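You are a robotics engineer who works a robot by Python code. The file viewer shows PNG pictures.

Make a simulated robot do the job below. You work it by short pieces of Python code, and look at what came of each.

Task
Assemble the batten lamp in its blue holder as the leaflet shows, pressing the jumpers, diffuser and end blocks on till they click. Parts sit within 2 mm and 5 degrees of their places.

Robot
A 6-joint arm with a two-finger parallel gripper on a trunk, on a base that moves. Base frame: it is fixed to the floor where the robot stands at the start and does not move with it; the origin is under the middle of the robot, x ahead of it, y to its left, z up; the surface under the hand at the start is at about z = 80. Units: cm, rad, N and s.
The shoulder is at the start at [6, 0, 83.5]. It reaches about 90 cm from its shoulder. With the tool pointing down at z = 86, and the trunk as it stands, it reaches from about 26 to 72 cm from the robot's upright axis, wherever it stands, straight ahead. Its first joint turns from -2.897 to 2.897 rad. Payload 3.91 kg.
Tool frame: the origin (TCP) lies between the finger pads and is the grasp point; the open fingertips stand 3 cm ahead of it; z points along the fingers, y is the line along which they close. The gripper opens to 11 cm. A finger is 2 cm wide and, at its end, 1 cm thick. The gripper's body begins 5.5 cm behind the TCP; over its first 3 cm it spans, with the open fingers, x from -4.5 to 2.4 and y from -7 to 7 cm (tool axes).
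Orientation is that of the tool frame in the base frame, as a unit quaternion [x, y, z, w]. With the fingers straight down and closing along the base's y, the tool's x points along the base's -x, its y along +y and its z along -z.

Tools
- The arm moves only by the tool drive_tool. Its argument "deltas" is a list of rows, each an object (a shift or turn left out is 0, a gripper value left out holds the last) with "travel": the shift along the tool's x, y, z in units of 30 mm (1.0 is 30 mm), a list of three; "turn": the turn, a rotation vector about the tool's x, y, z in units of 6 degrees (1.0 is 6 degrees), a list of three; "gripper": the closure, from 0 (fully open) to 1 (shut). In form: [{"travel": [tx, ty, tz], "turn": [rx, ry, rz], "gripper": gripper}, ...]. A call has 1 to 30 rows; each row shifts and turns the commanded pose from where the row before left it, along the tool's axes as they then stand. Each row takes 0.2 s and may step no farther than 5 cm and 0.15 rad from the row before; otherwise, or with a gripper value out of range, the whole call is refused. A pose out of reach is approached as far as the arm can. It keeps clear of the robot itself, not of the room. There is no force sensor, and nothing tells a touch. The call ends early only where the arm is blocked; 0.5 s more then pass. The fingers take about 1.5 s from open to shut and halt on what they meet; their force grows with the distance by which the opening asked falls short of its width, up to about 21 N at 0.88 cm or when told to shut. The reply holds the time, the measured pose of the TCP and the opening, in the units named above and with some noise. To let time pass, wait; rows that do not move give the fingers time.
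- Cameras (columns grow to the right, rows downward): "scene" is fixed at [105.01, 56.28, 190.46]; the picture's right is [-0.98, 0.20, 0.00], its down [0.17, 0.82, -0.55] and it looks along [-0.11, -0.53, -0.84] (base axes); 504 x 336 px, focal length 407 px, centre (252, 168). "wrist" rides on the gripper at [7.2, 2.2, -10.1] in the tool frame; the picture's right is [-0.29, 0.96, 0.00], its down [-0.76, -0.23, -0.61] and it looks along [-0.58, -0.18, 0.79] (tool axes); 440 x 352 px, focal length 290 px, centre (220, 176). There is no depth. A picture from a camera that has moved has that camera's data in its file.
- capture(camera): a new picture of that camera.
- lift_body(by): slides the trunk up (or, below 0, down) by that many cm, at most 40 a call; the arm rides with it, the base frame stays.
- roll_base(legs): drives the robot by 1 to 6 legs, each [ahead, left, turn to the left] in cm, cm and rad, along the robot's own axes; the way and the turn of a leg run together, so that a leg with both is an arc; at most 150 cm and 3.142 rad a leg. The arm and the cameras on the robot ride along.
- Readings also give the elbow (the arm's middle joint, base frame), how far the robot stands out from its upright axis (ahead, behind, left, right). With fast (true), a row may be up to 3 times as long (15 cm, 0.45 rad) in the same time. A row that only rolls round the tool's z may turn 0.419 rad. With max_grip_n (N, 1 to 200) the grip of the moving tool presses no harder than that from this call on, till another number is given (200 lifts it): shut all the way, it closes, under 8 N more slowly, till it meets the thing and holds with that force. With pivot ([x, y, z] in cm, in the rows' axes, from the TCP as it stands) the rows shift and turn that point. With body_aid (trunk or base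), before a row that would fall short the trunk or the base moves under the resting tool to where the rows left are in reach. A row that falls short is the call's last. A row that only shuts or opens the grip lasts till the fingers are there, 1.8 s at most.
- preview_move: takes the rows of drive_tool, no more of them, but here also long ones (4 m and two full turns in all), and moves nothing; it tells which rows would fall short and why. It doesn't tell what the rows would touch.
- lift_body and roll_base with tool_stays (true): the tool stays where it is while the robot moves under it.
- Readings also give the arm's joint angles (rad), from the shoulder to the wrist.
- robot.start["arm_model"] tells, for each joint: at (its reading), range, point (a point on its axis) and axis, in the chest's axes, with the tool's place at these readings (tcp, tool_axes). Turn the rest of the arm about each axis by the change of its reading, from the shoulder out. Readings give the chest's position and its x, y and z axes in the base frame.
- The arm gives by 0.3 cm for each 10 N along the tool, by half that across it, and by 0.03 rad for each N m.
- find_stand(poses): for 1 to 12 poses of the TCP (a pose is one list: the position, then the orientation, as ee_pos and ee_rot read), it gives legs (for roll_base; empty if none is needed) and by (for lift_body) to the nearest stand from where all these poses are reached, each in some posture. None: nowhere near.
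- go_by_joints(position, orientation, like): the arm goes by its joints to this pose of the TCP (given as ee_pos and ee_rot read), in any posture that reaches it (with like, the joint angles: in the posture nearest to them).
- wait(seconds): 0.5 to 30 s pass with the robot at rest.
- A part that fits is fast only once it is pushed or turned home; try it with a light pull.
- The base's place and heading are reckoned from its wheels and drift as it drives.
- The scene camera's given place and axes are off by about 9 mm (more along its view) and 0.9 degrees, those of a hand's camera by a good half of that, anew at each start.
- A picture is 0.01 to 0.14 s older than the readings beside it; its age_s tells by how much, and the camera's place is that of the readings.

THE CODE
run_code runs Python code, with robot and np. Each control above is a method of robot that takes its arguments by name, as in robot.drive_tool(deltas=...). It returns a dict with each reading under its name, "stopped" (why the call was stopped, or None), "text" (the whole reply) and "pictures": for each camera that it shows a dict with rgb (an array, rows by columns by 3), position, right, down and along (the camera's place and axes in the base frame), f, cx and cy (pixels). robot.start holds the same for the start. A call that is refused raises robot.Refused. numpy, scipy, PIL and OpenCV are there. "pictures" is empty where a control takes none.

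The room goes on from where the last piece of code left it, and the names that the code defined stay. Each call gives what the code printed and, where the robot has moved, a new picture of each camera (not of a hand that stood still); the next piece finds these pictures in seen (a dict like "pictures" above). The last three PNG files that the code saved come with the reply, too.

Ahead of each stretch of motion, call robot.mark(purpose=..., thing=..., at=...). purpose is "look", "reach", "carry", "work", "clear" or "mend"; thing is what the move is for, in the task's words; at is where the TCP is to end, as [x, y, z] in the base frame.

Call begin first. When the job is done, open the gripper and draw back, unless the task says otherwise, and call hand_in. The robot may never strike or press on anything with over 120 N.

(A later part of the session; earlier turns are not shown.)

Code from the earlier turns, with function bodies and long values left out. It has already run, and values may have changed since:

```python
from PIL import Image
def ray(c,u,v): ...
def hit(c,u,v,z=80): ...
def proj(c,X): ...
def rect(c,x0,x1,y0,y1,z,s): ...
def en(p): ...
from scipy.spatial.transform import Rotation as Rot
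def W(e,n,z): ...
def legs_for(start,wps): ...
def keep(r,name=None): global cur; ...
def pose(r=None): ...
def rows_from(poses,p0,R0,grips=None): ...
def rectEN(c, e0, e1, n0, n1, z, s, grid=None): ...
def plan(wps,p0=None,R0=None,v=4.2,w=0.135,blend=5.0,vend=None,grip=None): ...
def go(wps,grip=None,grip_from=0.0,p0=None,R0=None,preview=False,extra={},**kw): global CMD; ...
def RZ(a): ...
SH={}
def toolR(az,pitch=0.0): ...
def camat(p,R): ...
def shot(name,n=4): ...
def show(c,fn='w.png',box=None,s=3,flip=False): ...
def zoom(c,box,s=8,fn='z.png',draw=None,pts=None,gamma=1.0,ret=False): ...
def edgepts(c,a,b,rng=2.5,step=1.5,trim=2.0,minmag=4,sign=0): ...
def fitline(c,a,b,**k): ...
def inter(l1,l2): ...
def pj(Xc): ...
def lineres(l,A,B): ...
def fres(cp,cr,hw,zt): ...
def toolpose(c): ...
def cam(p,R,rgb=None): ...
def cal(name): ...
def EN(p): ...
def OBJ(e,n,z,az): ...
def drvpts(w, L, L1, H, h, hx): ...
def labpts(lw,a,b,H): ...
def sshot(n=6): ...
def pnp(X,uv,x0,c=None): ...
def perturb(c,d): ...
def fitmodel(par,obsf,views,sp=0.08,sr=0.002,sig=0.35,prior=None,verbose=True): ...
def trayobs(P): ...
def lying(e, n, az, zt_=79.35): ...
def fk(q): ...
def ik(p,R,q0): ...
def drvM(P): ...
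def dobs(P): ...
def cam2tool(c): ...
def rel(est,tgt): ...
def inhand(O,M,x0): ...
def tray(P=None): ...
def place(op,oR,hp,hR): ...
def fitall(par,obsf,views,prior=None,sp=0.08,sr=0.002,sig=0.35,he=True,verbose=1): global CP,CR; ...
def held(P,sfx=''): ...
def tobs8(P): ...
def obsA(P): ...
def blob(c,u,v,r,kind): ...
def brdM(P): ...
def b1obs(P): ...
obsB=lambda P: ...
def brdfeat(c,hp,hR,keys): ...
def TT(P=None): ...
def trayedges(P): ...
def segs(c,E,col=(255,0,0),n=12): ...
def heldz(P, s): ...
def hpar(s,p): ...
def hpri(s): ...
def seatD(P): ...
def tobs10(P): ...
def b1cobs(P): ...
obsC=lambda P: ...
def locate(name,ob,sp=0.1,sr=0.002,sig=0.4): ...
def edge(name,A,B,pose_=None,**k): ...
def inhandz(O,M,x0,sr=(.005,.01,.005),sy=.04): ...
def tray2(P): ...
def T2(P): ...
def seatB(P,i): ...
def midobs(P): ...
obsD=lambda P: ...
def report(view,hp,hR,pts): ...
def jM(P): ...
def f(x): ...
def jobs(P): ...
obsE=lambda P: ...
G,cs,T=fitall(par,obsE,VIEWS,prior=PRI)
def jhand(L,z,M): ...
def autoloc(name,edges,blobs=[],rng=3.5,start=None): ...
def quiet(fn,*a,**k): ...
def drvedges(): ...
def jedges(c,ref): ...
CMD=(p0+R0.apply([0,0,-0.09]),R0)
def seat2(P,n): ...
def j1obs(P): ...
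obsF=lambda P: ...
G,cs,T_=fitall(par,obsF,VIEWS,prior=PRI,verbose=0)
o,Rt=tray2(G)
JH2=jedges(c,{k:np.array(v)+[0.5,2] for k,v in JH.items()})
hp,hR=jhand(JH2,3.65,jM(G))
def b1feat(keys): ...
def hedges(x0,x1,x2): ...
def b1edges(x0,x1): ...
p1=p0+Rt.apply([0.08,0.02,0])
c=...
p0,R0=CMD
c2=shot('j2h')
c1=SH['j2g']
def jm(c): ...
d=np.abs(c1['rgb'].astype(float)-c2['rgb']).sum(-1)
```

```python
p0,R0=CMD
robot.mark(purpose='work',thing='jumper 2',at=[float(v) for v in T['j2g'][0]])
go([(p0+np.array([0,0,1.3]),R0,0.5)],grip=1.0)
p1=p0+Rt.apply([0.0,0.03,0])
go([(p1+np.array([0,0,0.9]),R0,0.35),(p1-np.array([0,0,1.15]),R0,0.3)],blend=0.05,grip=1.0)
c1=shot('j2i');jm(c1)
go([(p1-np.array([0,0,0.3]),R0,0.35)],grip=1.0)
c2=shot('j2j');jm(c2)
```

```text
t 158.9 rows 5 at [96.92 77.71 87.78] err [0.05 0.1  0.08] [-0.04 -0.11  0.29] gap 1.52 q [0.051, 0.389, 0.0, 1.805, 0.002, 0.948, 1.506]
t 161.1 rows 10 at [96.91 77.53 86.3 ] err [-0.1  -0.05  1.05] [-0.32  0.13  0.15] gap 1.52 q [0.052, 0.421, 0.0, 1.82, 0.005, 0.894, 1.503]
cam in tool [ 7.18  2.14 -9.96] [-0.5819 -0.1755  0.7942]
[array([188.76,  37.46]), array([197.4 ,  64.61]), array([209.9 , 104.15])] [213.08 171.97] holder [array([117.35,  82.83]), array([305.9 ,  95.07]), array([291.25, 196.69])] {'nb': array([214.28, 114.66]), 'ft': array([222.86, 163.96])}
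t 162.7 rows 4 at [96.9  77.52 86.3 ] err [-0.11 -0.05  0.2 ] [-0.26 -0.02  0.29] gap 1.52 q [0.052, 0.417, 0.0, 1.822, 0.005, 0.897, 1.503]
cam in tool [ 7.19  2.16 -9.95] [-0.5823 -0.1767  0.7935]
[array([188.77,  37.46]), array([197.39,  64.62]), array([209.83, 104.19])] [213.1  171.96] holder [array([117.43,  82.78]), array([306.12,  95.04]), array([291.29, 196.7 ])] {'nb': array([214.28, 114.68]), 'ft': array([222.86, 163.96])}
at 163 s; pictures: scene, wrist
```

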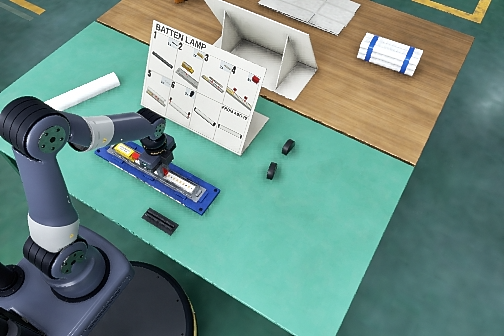

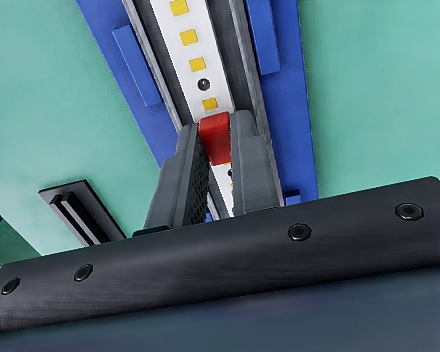

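```python
p0,R0=CMD
r=keep(robot.drive_tool(deltas=[{'gripper':1.0},{},{}],max_grip_n=2));print(r['finger_gap'],r['t'])
c1=shot('j2k');jm(c1)
go([(p0+np.array([0,0,0.6]),R0,0.2)],grip=1.0)
c2=shot('j2l');jm(c2)
d=np.abs(c1['rgb'].astype(float)-c2['rgb']).sum(-1);Image.fromarray(np.clip(d*2,0,255).astype(np.uint8)).resize((1320,1056)).save('z2.png')
Image.fromarray(np.hstack([zoom(SH[v],(180,85,250,185),7,ret=True,gamma=.9) for v in ('j2k','j2l')])).save('z.png')
```

```text
1.57 163.4
cam in tool [  7.22   2.21 -10.04] [-0.5818 -0.176   0.794 ]
[array([188.95,  37.28]), array([197.57,  64.48]), array([210.07, 104.09])] [213.23 171.91] holder [array([117.78,  82.61]), array([306.33,  95.02]), array([291.14, 196.52])] {'nb': array([214.26, 114.59]), 'ft': array([222.83, 163.91])}
t 164.6 rows 5 at [96.92 77.7  86.73] err [0.02 0.07 0.03] [-0.04 -0.11  0.25] gap 1.59 q [0.052, 0.408, 0.0, 1.82, 0.002, 0.916, 1.504]
cam in tool [  6.9    2.18 -10.01] [-0.5839 -0.1762  0.7924]
[array([193.11,  31.46]), array([201.17,  58.5 ]), array([212.89,  97.95])] [212.39 172.34] holder [array([122.86,  80.03]), array([308.13,  94.83]), array([290.32, 190.97])] {'nb': array([213.85, 113.08]), 'ft': array([222.43, 162.14])}
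at 165 s; pictures: scene, wrist, z2.png, z.png
```

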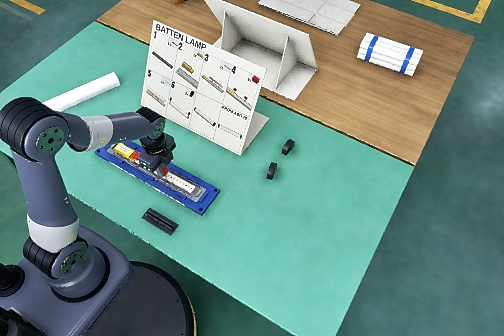

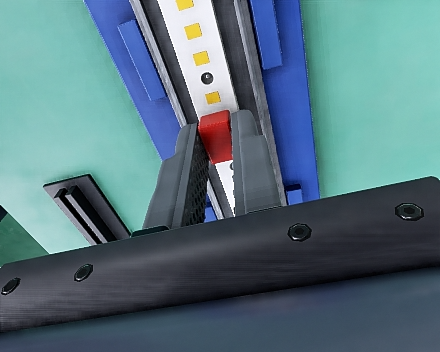

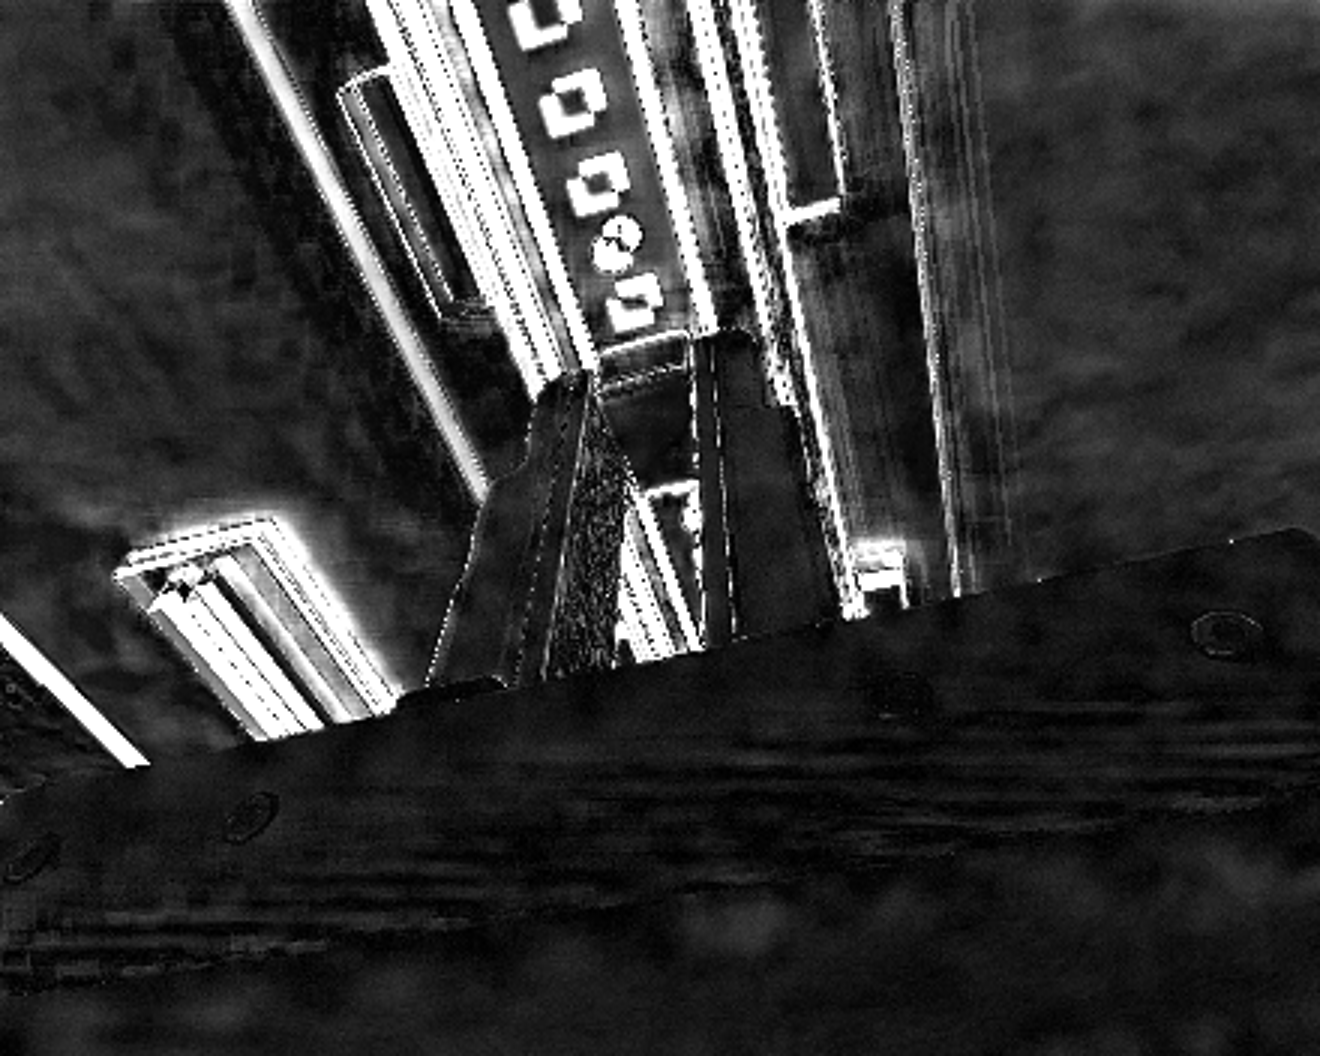

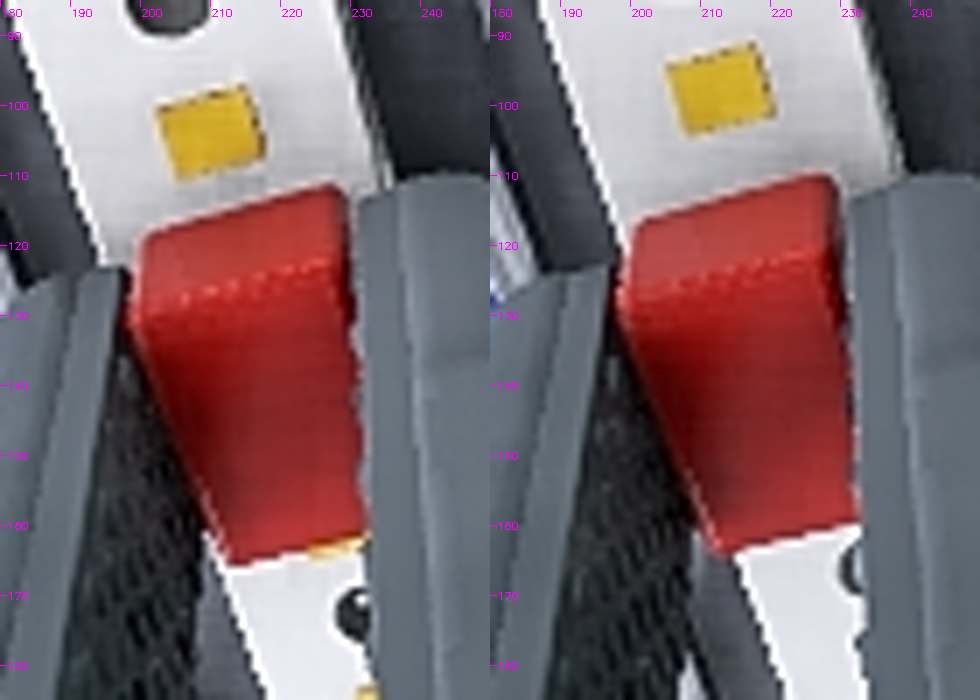

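```python
p0,R0=CMD
robot.mark(purpose='work',thing='jumper 2',at=[float(v) for v in T['j2g'][0]])
r=keep(robot.drive_tool(deltas=[{'gripper':1.0},{}],max_grip_n=200));print(r['finger_gap'])
go([(p0+np.array([0,0,1.3]),R0,0.5)],grip=1.0)
c=shot('j2m');JH3=jedges(c,JH2);hp,hR=jhand(JH3,3.76,jM(G))
autoloc('j2m',b1edges(0,4),b1feat(['l3','l4','l5','p1','j1']));report('j2m',hp,hR,{'centre':(0,0,0)})
zoom(c,(130,0,310,220),5,'z.png',gamma=.8)
```

```text
1.5
t 166.6 rows 5 at [96.77 77.75 88.09] err [-0.05  0.21  0.09] [ 0.11 -0.04  0.29] gap 1.5 q [0.052, 0.382, 0.0, 1.801, 0.002, 0.96, 1.504]
cam in tool [  7.21   2.35 -10.16] [-0.5815 -0.1769  0.7941]
held x [-0.23142344] [-0.15 -0.1   0.09  0.19]
shift [ 0.04 -0.21 -0.02] [-0.03 -0.01  0.23] res [-1.4  0.8 -1.1  0.2 -0.4 -0.   0.6 -0.4  0.3  0.2  1.3 -0.2]
centre [-4.178 -0.038  2.807]
tilt [0.11 0.02 0.84]
at 167 s; pictures: scene, wrist, z.png
```

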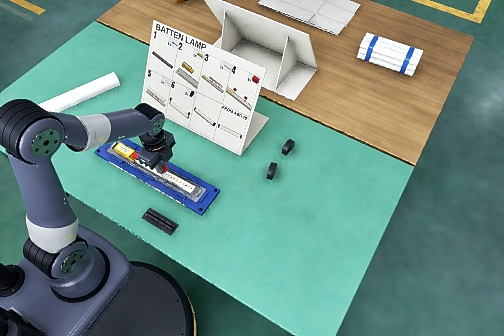

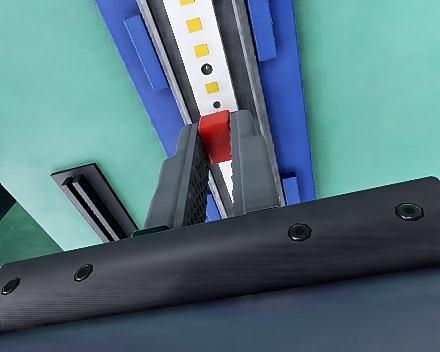

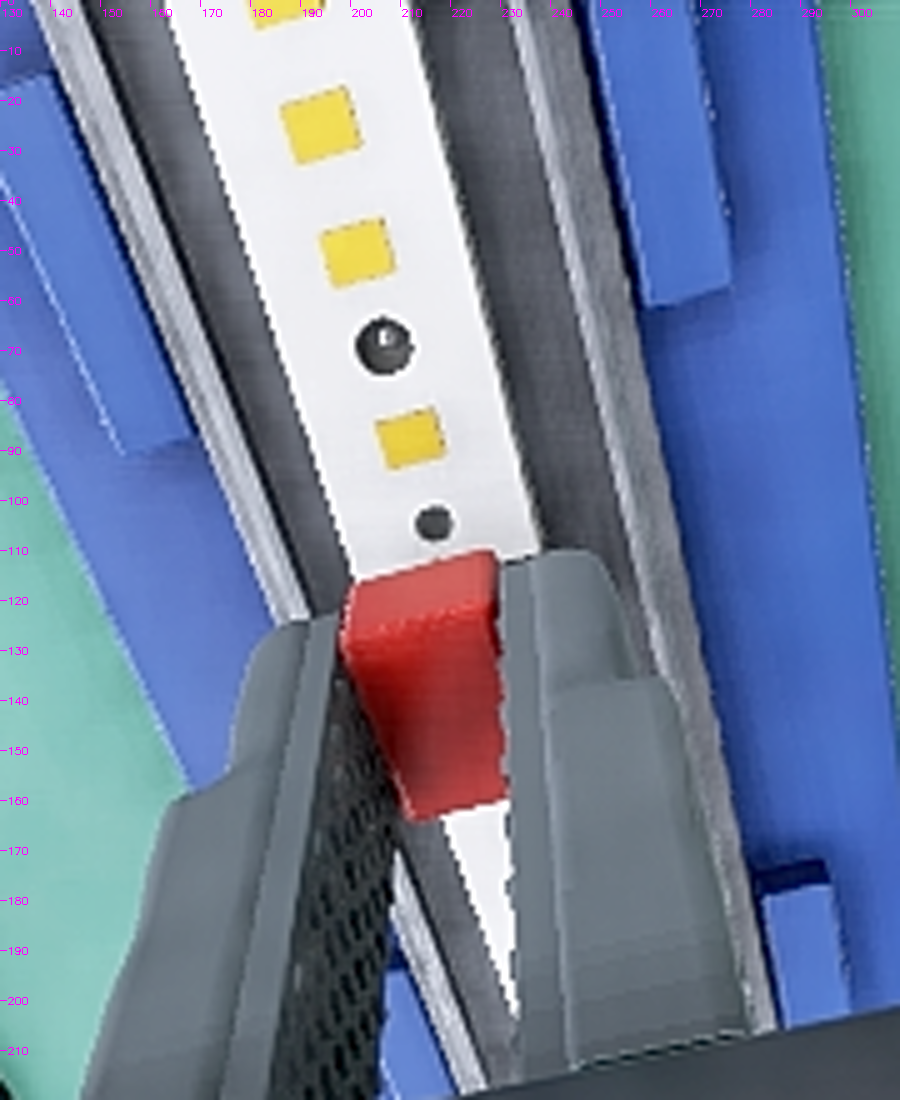

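```python
p0,R0=CMD;p1=p0+Rt.apply([0.03,-0.01,0]);R1=RZ(-0.6)*R0
robot.mark(purpose='work',thing='jumper 2',at=[float(v) for v in T['j2g'][0]])
go([(p1-np.array([0,0,0.6]),R1,0.35),(p1-np.array([0,0,2.5]),R1,0.33)],blend=0.05,grip=1.0)
c=shot('j2n');jm(c)
go([(p1-np.array([0,0,1.75]),R1,0.45)],grip=1.0)
r=keep(robot.drive_tool(deltas=[{'gripper':1-2.6/11}]));print(r['finger_gap'],EN(np.array(r['ee_pos'])))
c=shot('j2o');zoom(c,(130,0,310,220),5,'z.png',gamma=.8);zoom(c,(180,90,260,190),11,'z2.png',gamma=1.0)
```

```text
t 168.6 rows 9 at [96.78 77.51 86.38] err [-0.23  0.06  0.88] [-0.28  0.23  0.28] gap 1.5 q [0.049, 0.419, 0.0, 1.82, 0.0, 0.899, 1.517]
cam in tool [  7.34   2.28 -10.12] [-0.5829 -0.1777  0.793 ]
[array([188.72,  36.01]), array([197.23,  63.22]), array([209.65, 102.69])] [213.73 171.71] holder [array([117.7 ,  82.65]), array([305.93,  95.07]), array([290.88, 194.73])] {'nb': array([213.87, 113.18]), 'ft': array([222.46, 162.29])}
t 169.5 rows 4 at [96.78 77.5  86.39] err [-0.24  0.05  0.14] [-0.06  0.15  0.28] gap 1.49 q [0.051, 0.415, 0.0, 1.82, 0.002, 0.904, 1.517]
2.61 [96.92174047 77.64883724 86.34      ]
cam in tool [  7.31   2.14 -10.16] [-0.5816 -0.1748  0.7945]
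at 170 s; pictures: scene, wrist, z.png, z2.png
```

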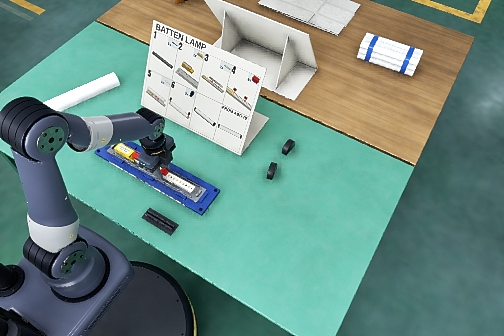

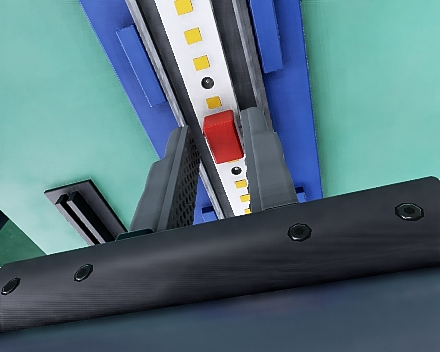

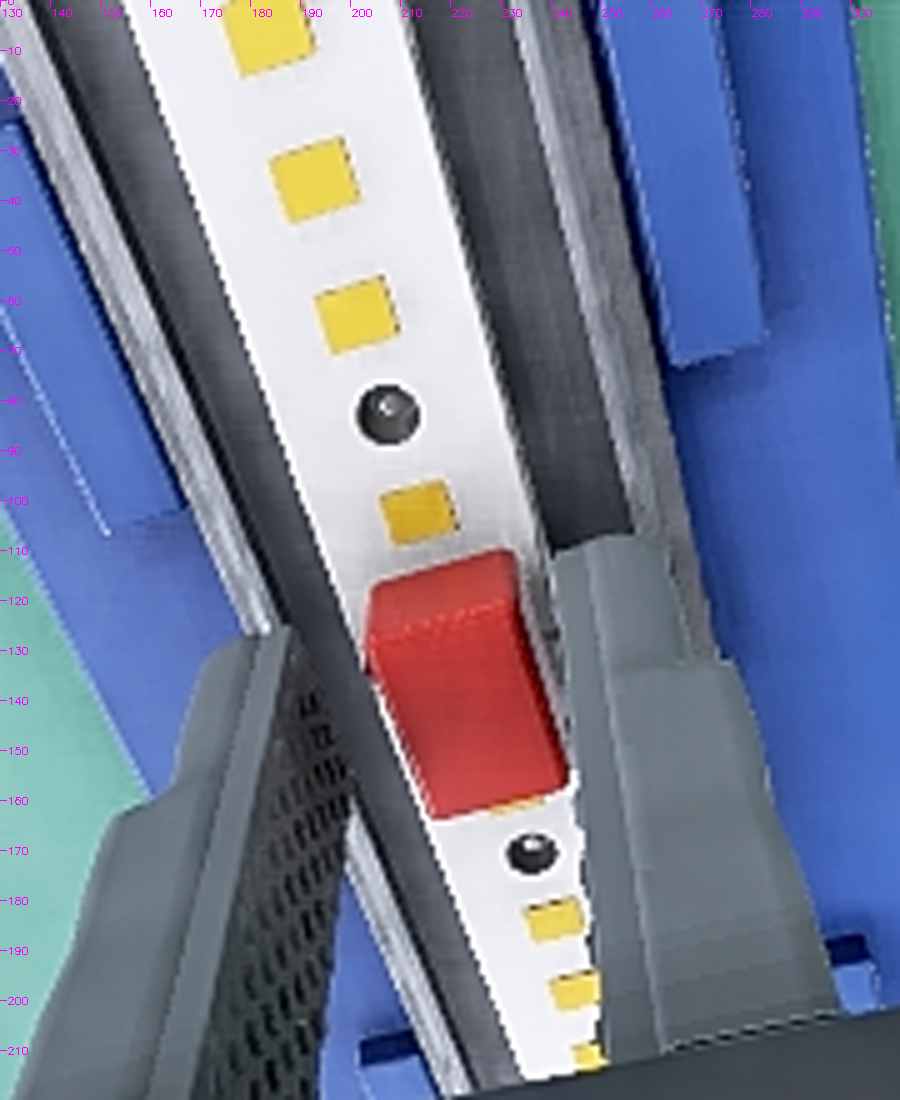

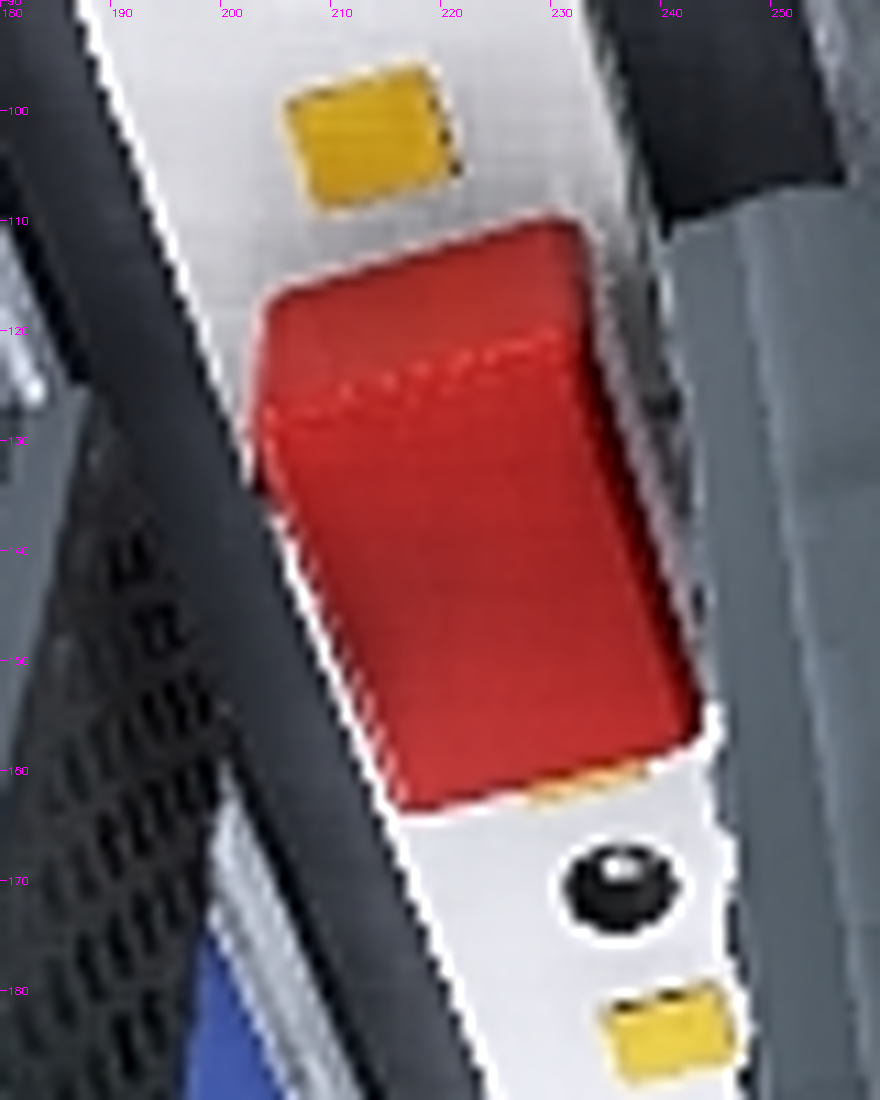

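```python
p0,R0=CMD;p1=p0+Rt.apply([-0.15,-0.17,0])
robot.mark(purpose='work',thing='jumper 2',at=[float(v) for v in T['j2g'][0]+np.array([0,0,0.8])])
go([(p1+np.array([0,0,1.5]),R0,0.6)])
r=keep(robot.drive_tool(deltas=[{'gripper':1.0}]));print(r['finger_gap'])
go([(p1+np.array([0,0,-0.65]),R0,0.3)],grip=1.0)
c=shot('j2p');zoom(c,(130,0,310,220),5,'z.png',gamma=.8)
```

```text
t 171.4 rows 5 at [96.62 77.68 87.84] err [-0.    0.31  0.09] [0.04 0.11 0.02] gap 2.61 q [0.056, 0.387, 0.0, 1.803, 0.0, 0.949, 1.517]
0.01
t 174.3 rows 9 at [96.86 77.57 87.26] err [0.1  0.06 1.66] [-0.38  0.28  0.13] gap 0.01 q [0.056, 0.401, 0.0, 1.808, 0.002, 0.927, 1.517]
cam in tool [  7.01   2.24 -10.15] [-0.5824 -0.1796  0.7929]
at 174 s; pictures: scene, wrist, z.png
```

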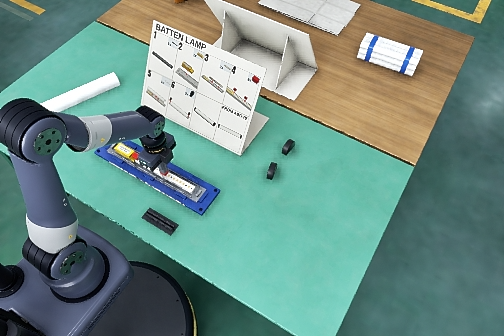

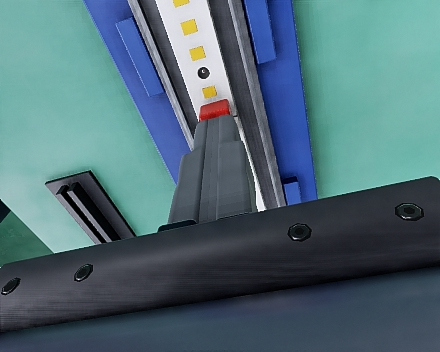

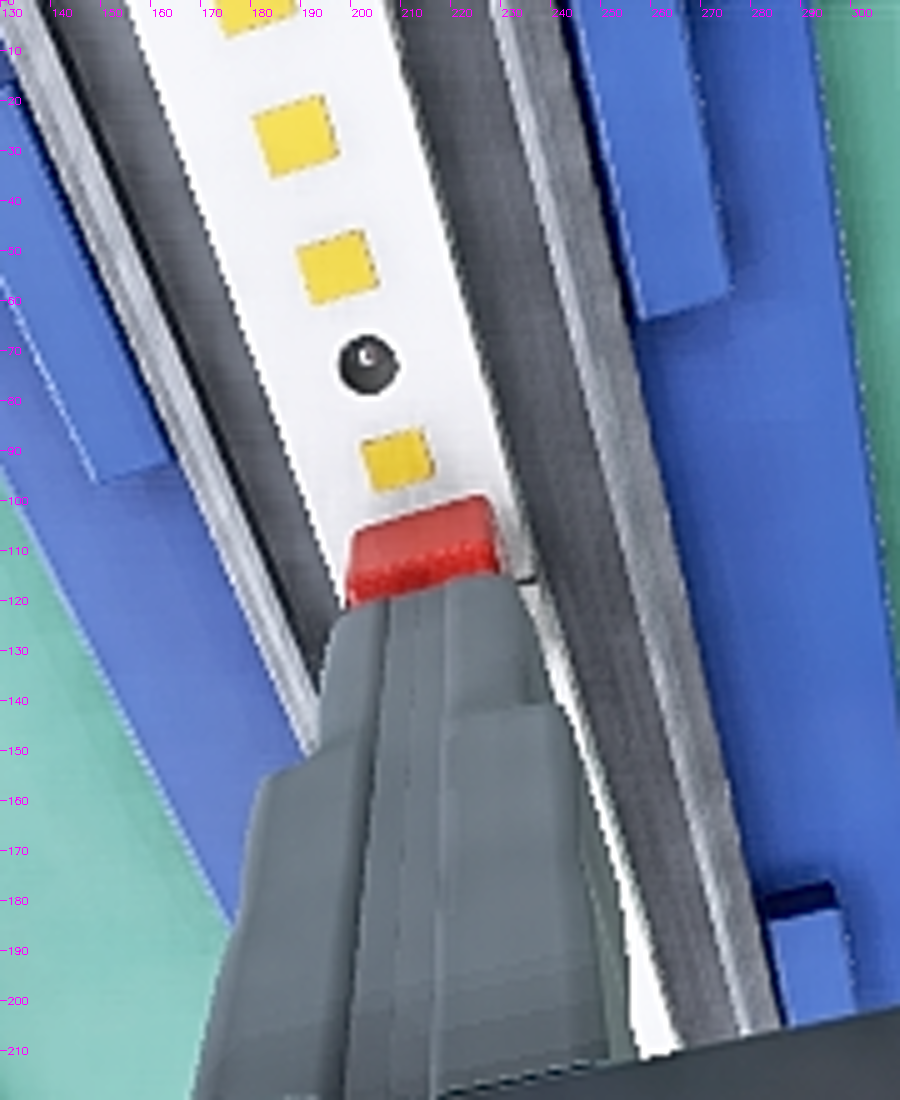

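```python
p0,R0=CMD
robot.mark(purpose='work',thing='jumper 2',at=[float(v) for v in T['j2g'][0]+np.array([0,0,0.2])])
go([(p0+np.array([0,0,2.0]),R0,0.6)],grip=1.0)
r=keep(robot.drive_tool(deltas=[{'gripper':1-2.5/11}]));print(r['finger_gap'])
pq=np.array([p0[0],p0[1],86.15])+Rt.apply([0.05,-0.03,0])
go([(pq,R0,0.5),(pq+np.array([0,0,0.28]),R0,0.2)],blend=0.02)
c=shot('j2q');zoom(c,(180,90,260,190),11,'z2.png',gamma=1.0)
def jfree(c):
    L=dict(nb=fitline(c,(204,114),(226,108),trim=1,step=1,rng=5),ft=fitline(c,(217,161.5),(236,156.5),trim=1,step=1,rng=5),lt=fitline(c,(204,136),(211,155),trim=1,step=1,rng=4));return L
print(jfree(c))
ct=cam(np.zeros(3),Rot.identity());print(proj(ct,np.array([[1.0,-0.035-.75,2.5],[-1.2,-0.035-.75,2.5],[1.0,-0.035+.75,2.5],[-1.2,-0.035+.75,2.5]])))
```

```text
t 175.7 rows 5 at [96.76 77.5  87.83] err [-0.02  0.08  0.23] [0.   0.   0.02] gap 0.01 q [0.052, 0.391, 0.0, 1.801, 0.0, 0.949, 1.52]
2.5
t 178.1 rows 6 at [96.81 77.6  86.43] err [0.07 0.18 0.  ] [0.   0.   0.02] gap 2.5 q [0.052, 0.415, 0.0, 1.817, 0.0, 0.909, 1.52]
cam in tool [  7.14   2.36 -10.08] [-0.5827 -0.1764  0.7933]
{'nb': (array([203.73852765, 113.0833339 ]), array([225.66456061, 106.82402505])), 'ft': (array([216.81868279, 160.7696642 ]), array([235.88340847, 156.03038292])), 'lt': (array([200.44226117, 137.43170332]), array([208.00284669, 156.20611145]))}
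[[198.34123725 125.87060772]
 [211.89398717 161.81309205]
 [228.00045833 117.98843984]
 [239.31978422 155.23175087]]
at 178 s; pictures: scene, wrist, z2.png
```

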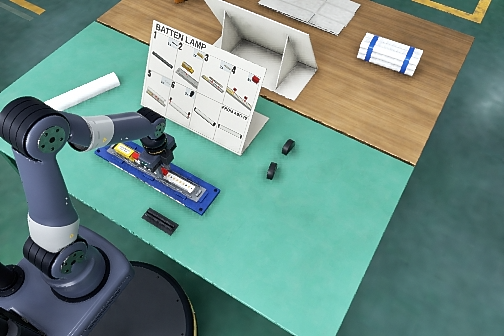

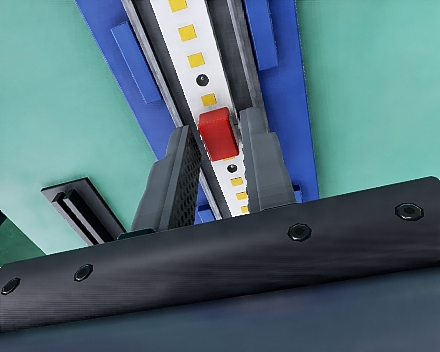

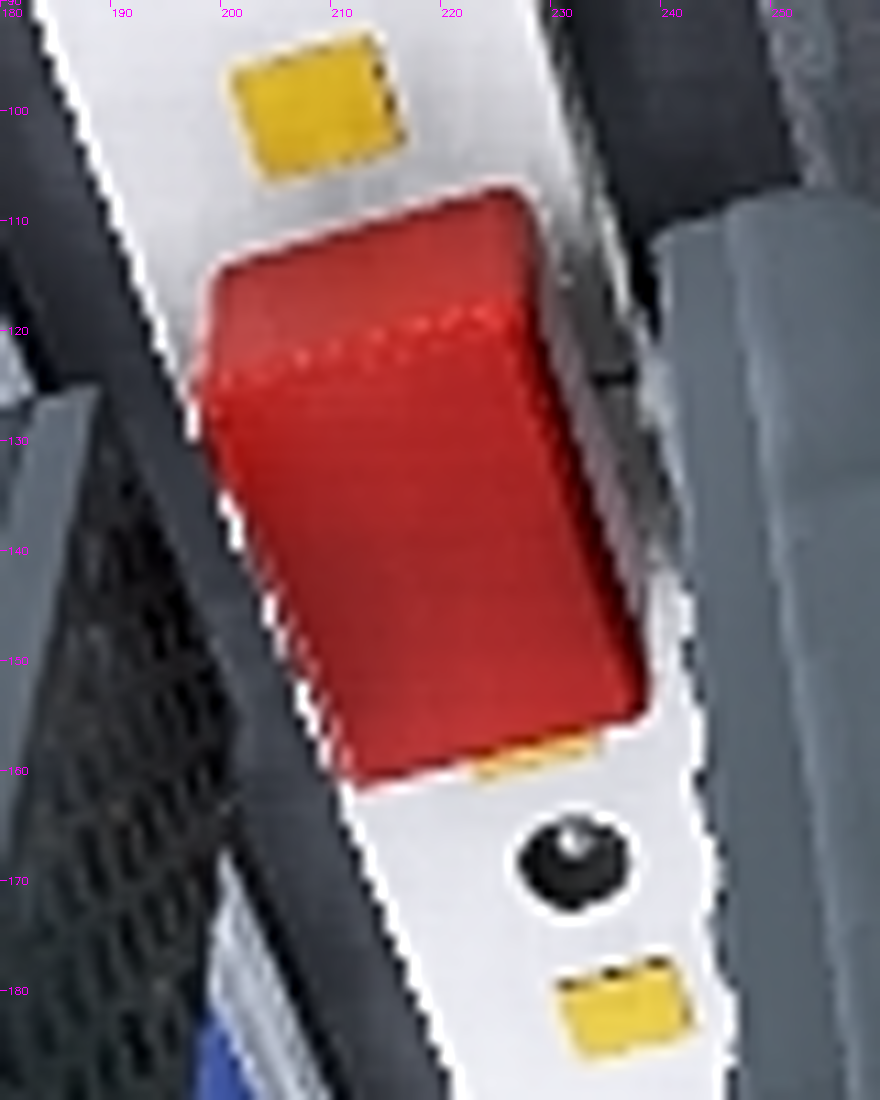

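```python
p0,R0=CMD
r=keep(robot.drive_tool(deltas=[{'gripper':1.0},{},{}],max_grip_n=1.5));print(r['finger_gap'],r['t'])
c1=shot('j2r');jm(c1)
go([(p0+np.array([0,0,0.33]),R0,0.15)],grip=1.0)
c2=shot('j2s');jm(c2)
d=np.abs(c1['rgb'].astype(float)-c2['rgb']).sum(-1);Image.fromarray(np.clip(d*2,0,255).astype(np.uint8)).resize((1320,1056)).save('z2.png')
Image.fromarray(np.hstack([zoom(SH[v],(180,85,250,185),7,ret=True,gamma=.9) for v in ('j2r','j2s')])).save('z.png')
for c in (c1,c2): print(blob(c,203,80,9,'h'),{k:np.mean(x,0).round(2) for k,x in jedges(c,{'nb':[(201,114),(225,107.5)],'ft':[(214,161.7),(229,158)]}).items()})
```

```text
1.62 179.7
cam in tool [  7.15   2.36 -10.08] [-0.5827 -0.1765  0.7932]
[array([187.9 ,  33.82]), array([196.57,  60.87]), array([209.12, 100.3 ])] [214.44 171.43] holder [array([118.49,  82.25]), array([305.29,  95.15]), array([290.38, 192.4 ])] {'nb': array([213.2, 110.8]), 'ft': array([221.84, 159.69])}
t 180.6 rows 4 at [96.86 77.48 86.8 ] err [0.02 0.06 0.04] [0.04 0.11 0.02] gap 1.62 q [0.049, 0.41, 0.0, 1.812, -0.002, 0.922, 1.524]
cam in tool [  7.24   2.25 -10.06] [-0.5814 -0.18    0.7934]
[array([188.41,  33.39]), array([196.87,  60.03]), array([209.26,  98.9 ])] [215.16 171.14] holder [array([120.03,  81.47]), array([304.36,  95.28]), array([289.82, 190.22])] {'nb': array([213.16, 110.67]), 'ft': array([223.21, 160.93])}
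[203.01170454  80.92537836] {'nb': array([213.03, 110.85]), 'ft': array([221.49, 159.79])}
[203.17785691  79.78215942] {'nb': array([212.99, 110.72]), 'ft': array([221.42, 159.54])}
at 181 s; pictures: scene, wrist, z2.png, z.png
```

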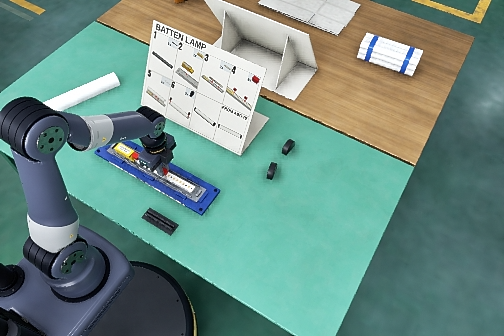

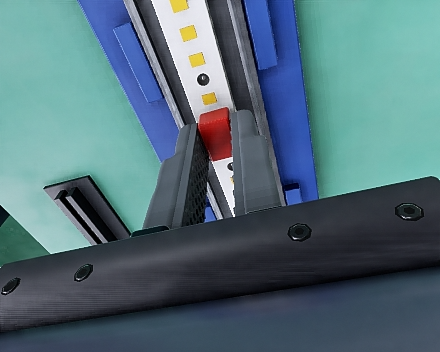

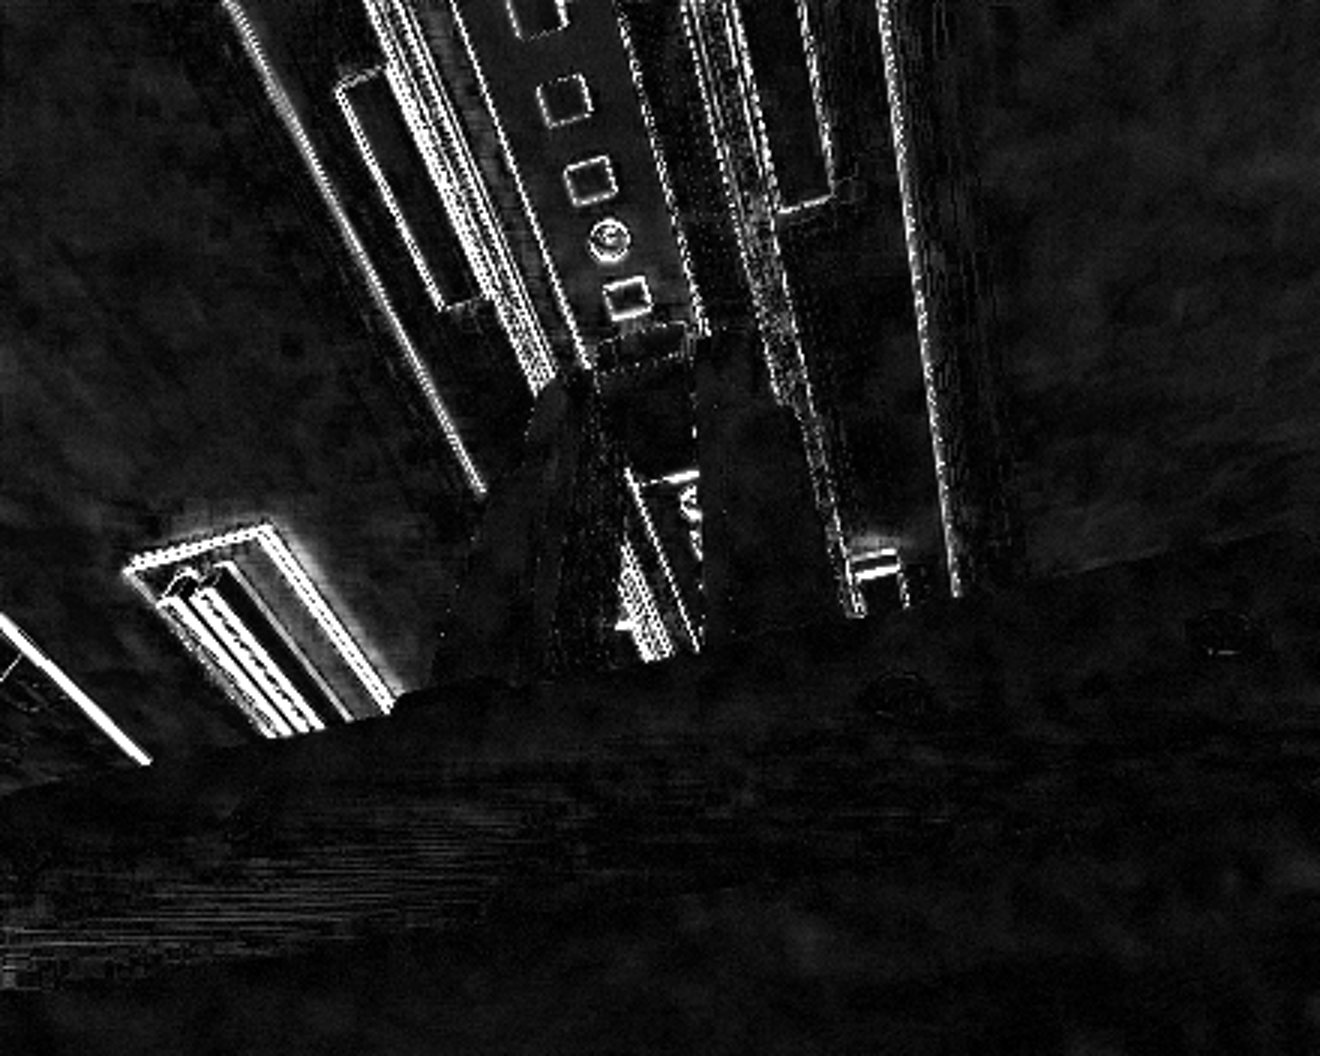

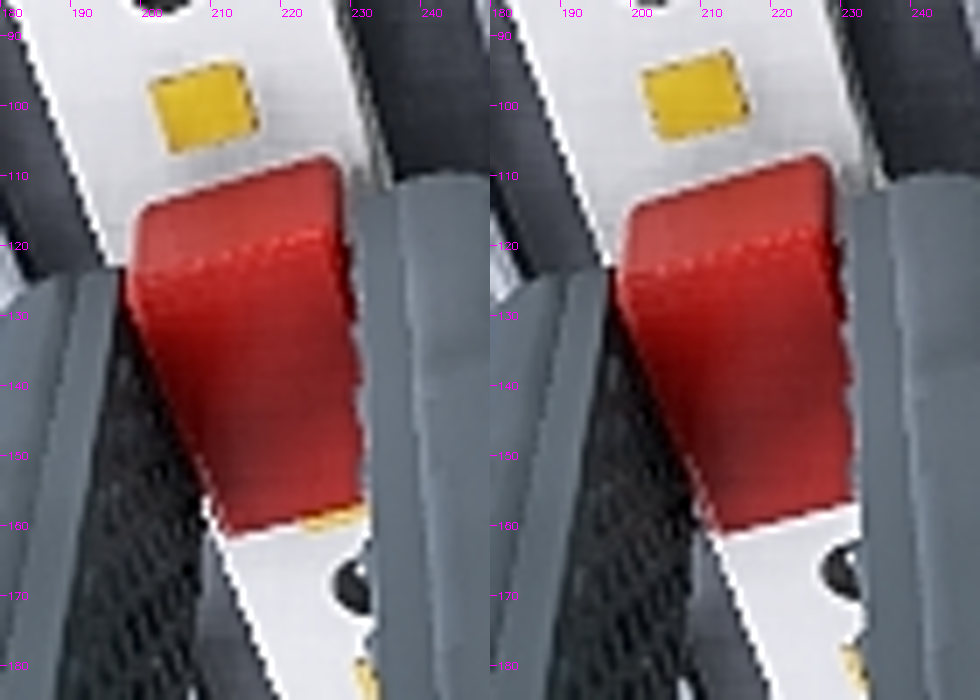

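```python
for v in ('j2o','j2q'):
    zoom(SH[v],(100,0,320,225),6,v+'.png',gamma=.8)
zoom(SH['j1h'],(290,120,360,205),12,'z3.png',gamma=1.2)
```

```text
at 181 s; pictures: j2o.png, j2q.png, z3.png
```

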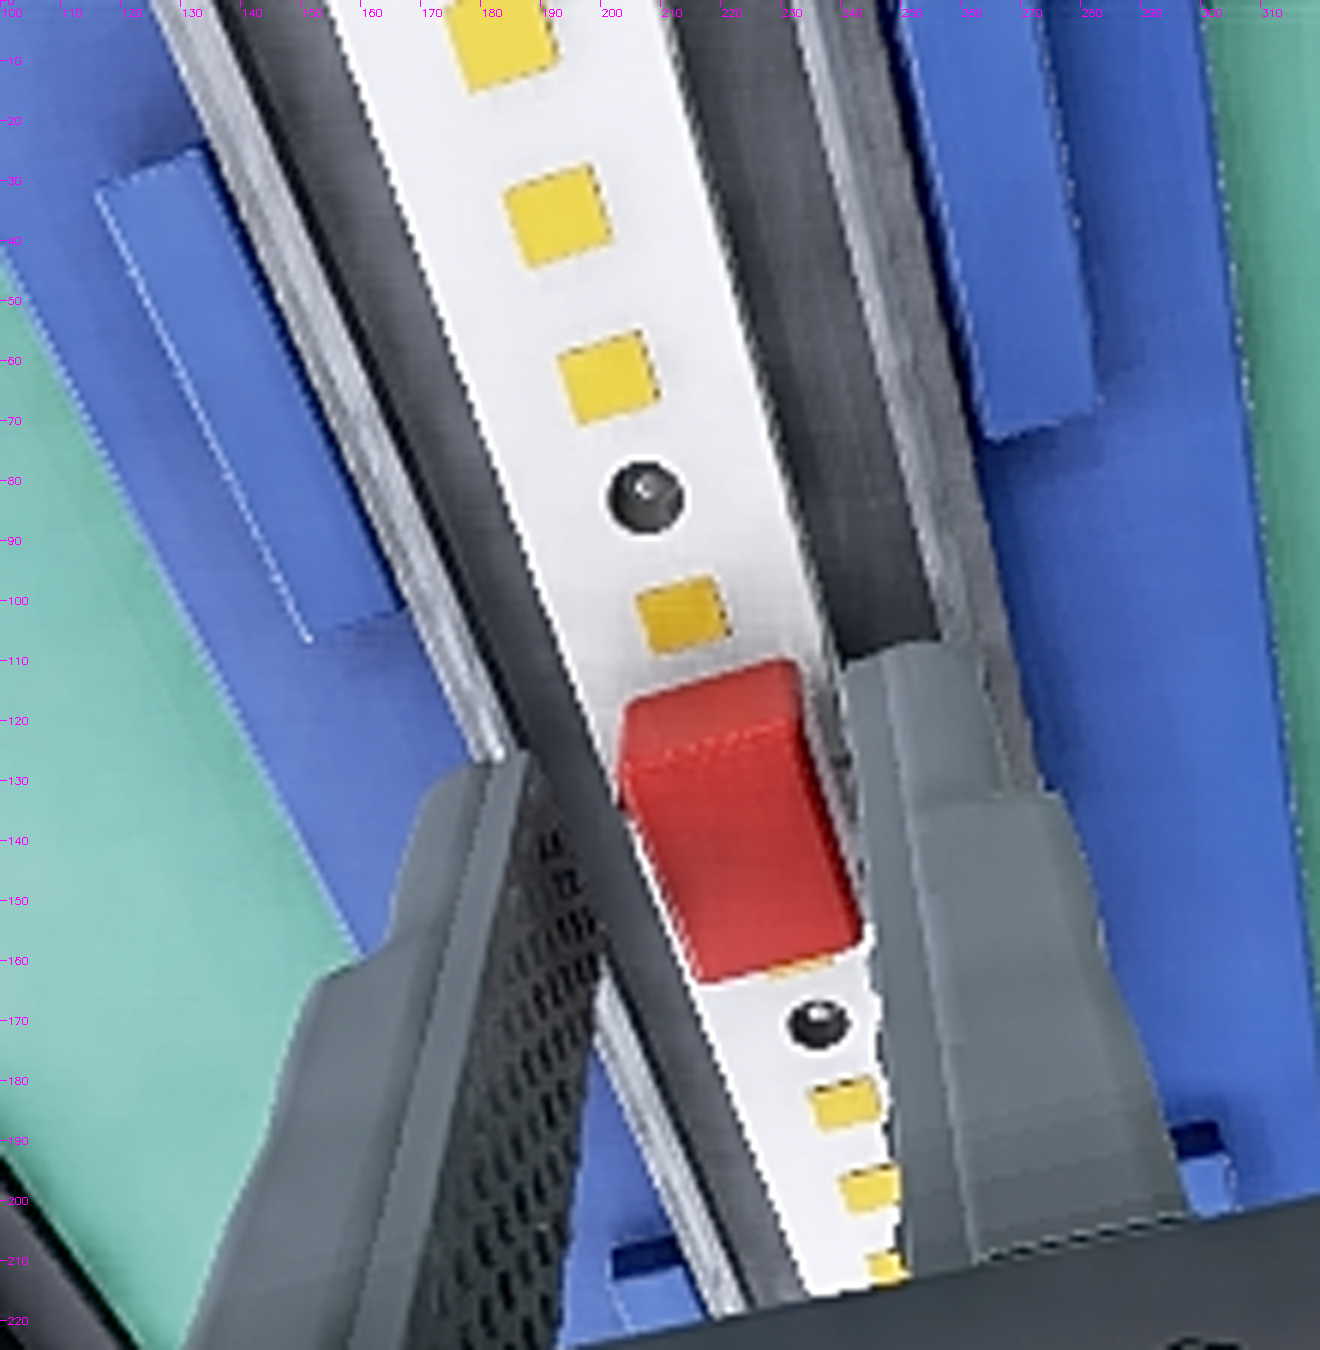

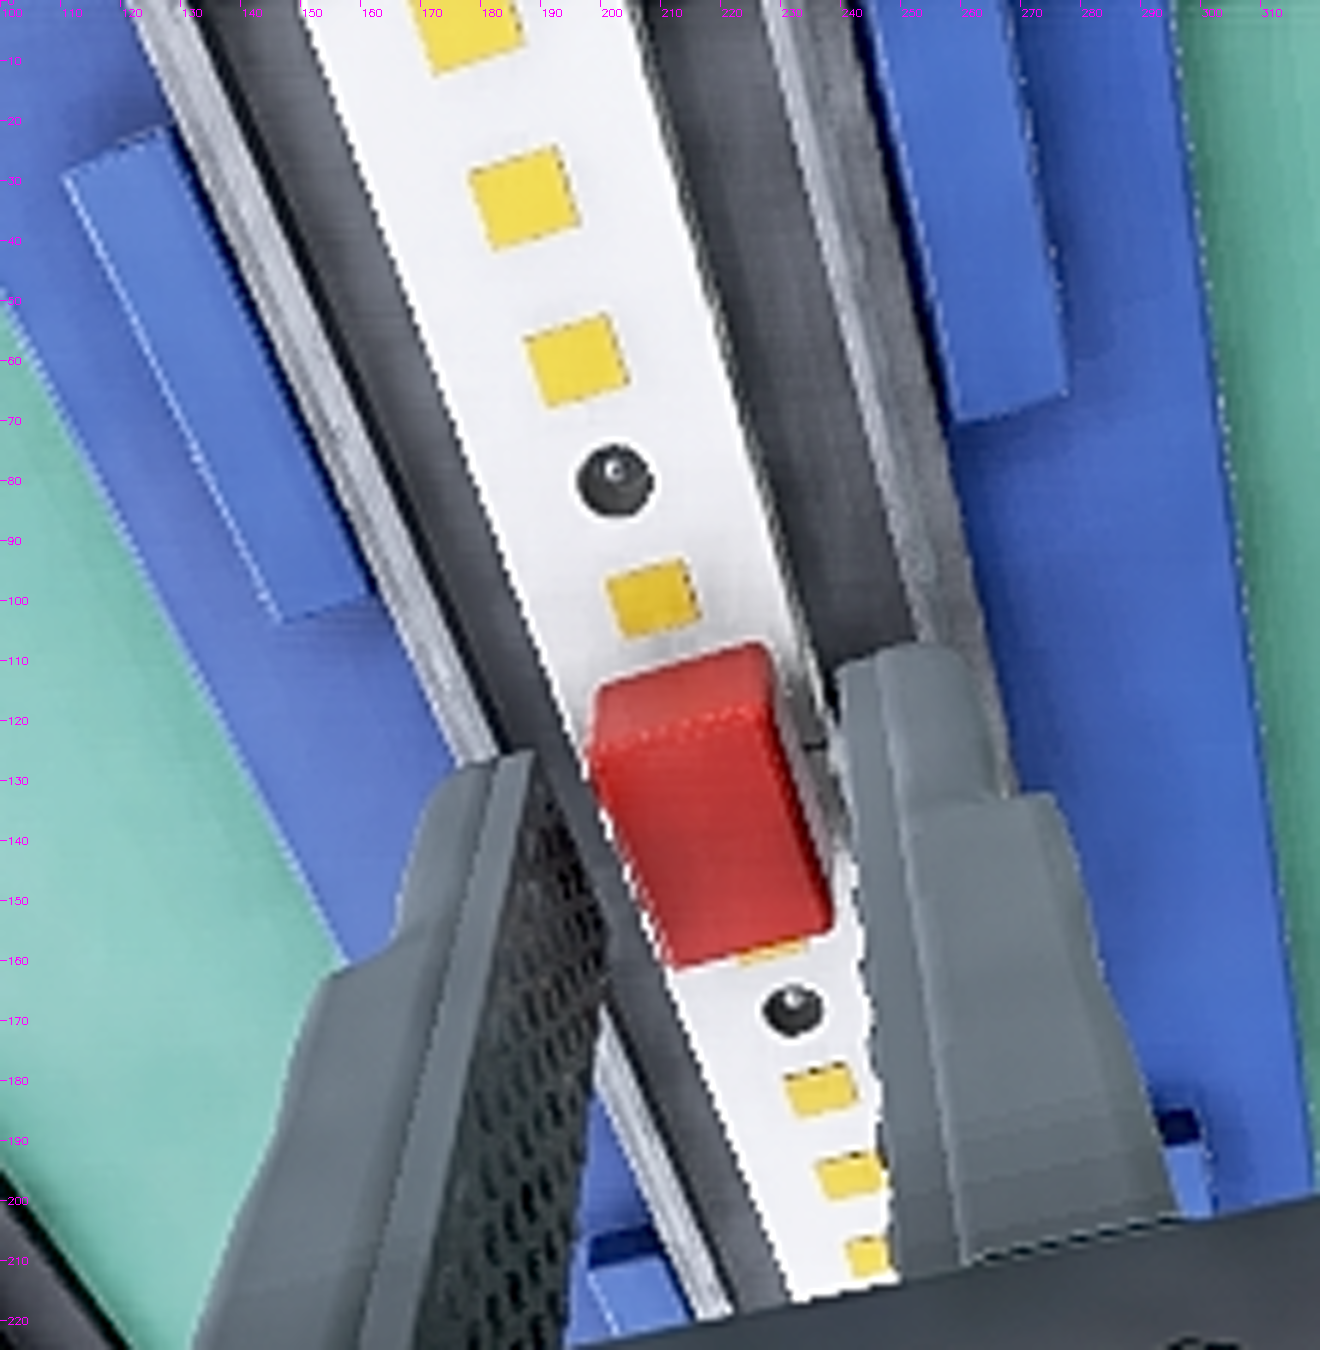

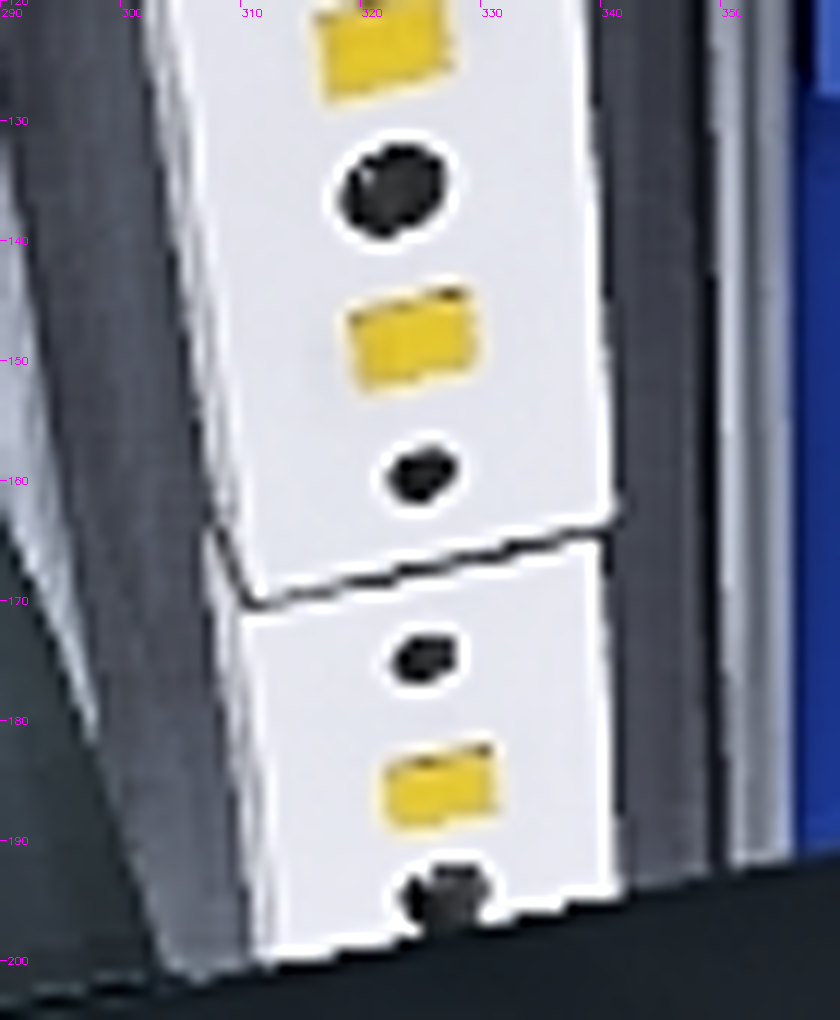

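```python
p0,R0=CMD
robot.mark(purpose='mend',thing='jumper 2',at=[float(v) for v in p0+np.array([0,0,5])])
r=keep(robot.drive_tool(deltas=[{'gripper':1.0},{}],max_grip_n=200));print(r['finger_gap'])
go([(p0+np.array([0,0,1.5]),R0,0.7),(p0+np.array([0,0,5.0]),R0,2)],grip=1.0,blend=.5)
c=shot('j2t');zoom(c,(130,0,310,220),6,'z.png',gamma=.8);zoom(c,(185,70,245,170),12,'z2.png',gamma=1.0)
```

```text
1.5
t 182.9 rows 6 at [96.73 77.52 91.73] err [-0.05  0.18 -0.03] [0.15 0.06 0.02] gap 1.5 q [0.051, 0.319, 0.0, 1.751, -0.003, 1.075, 1.524]
cam in tool [  7.33   2.16 -10.09] [-0.5817 -0.1793  0.7934]
at 183 s; pictures: scene, wrist, z.png, z2.png
```

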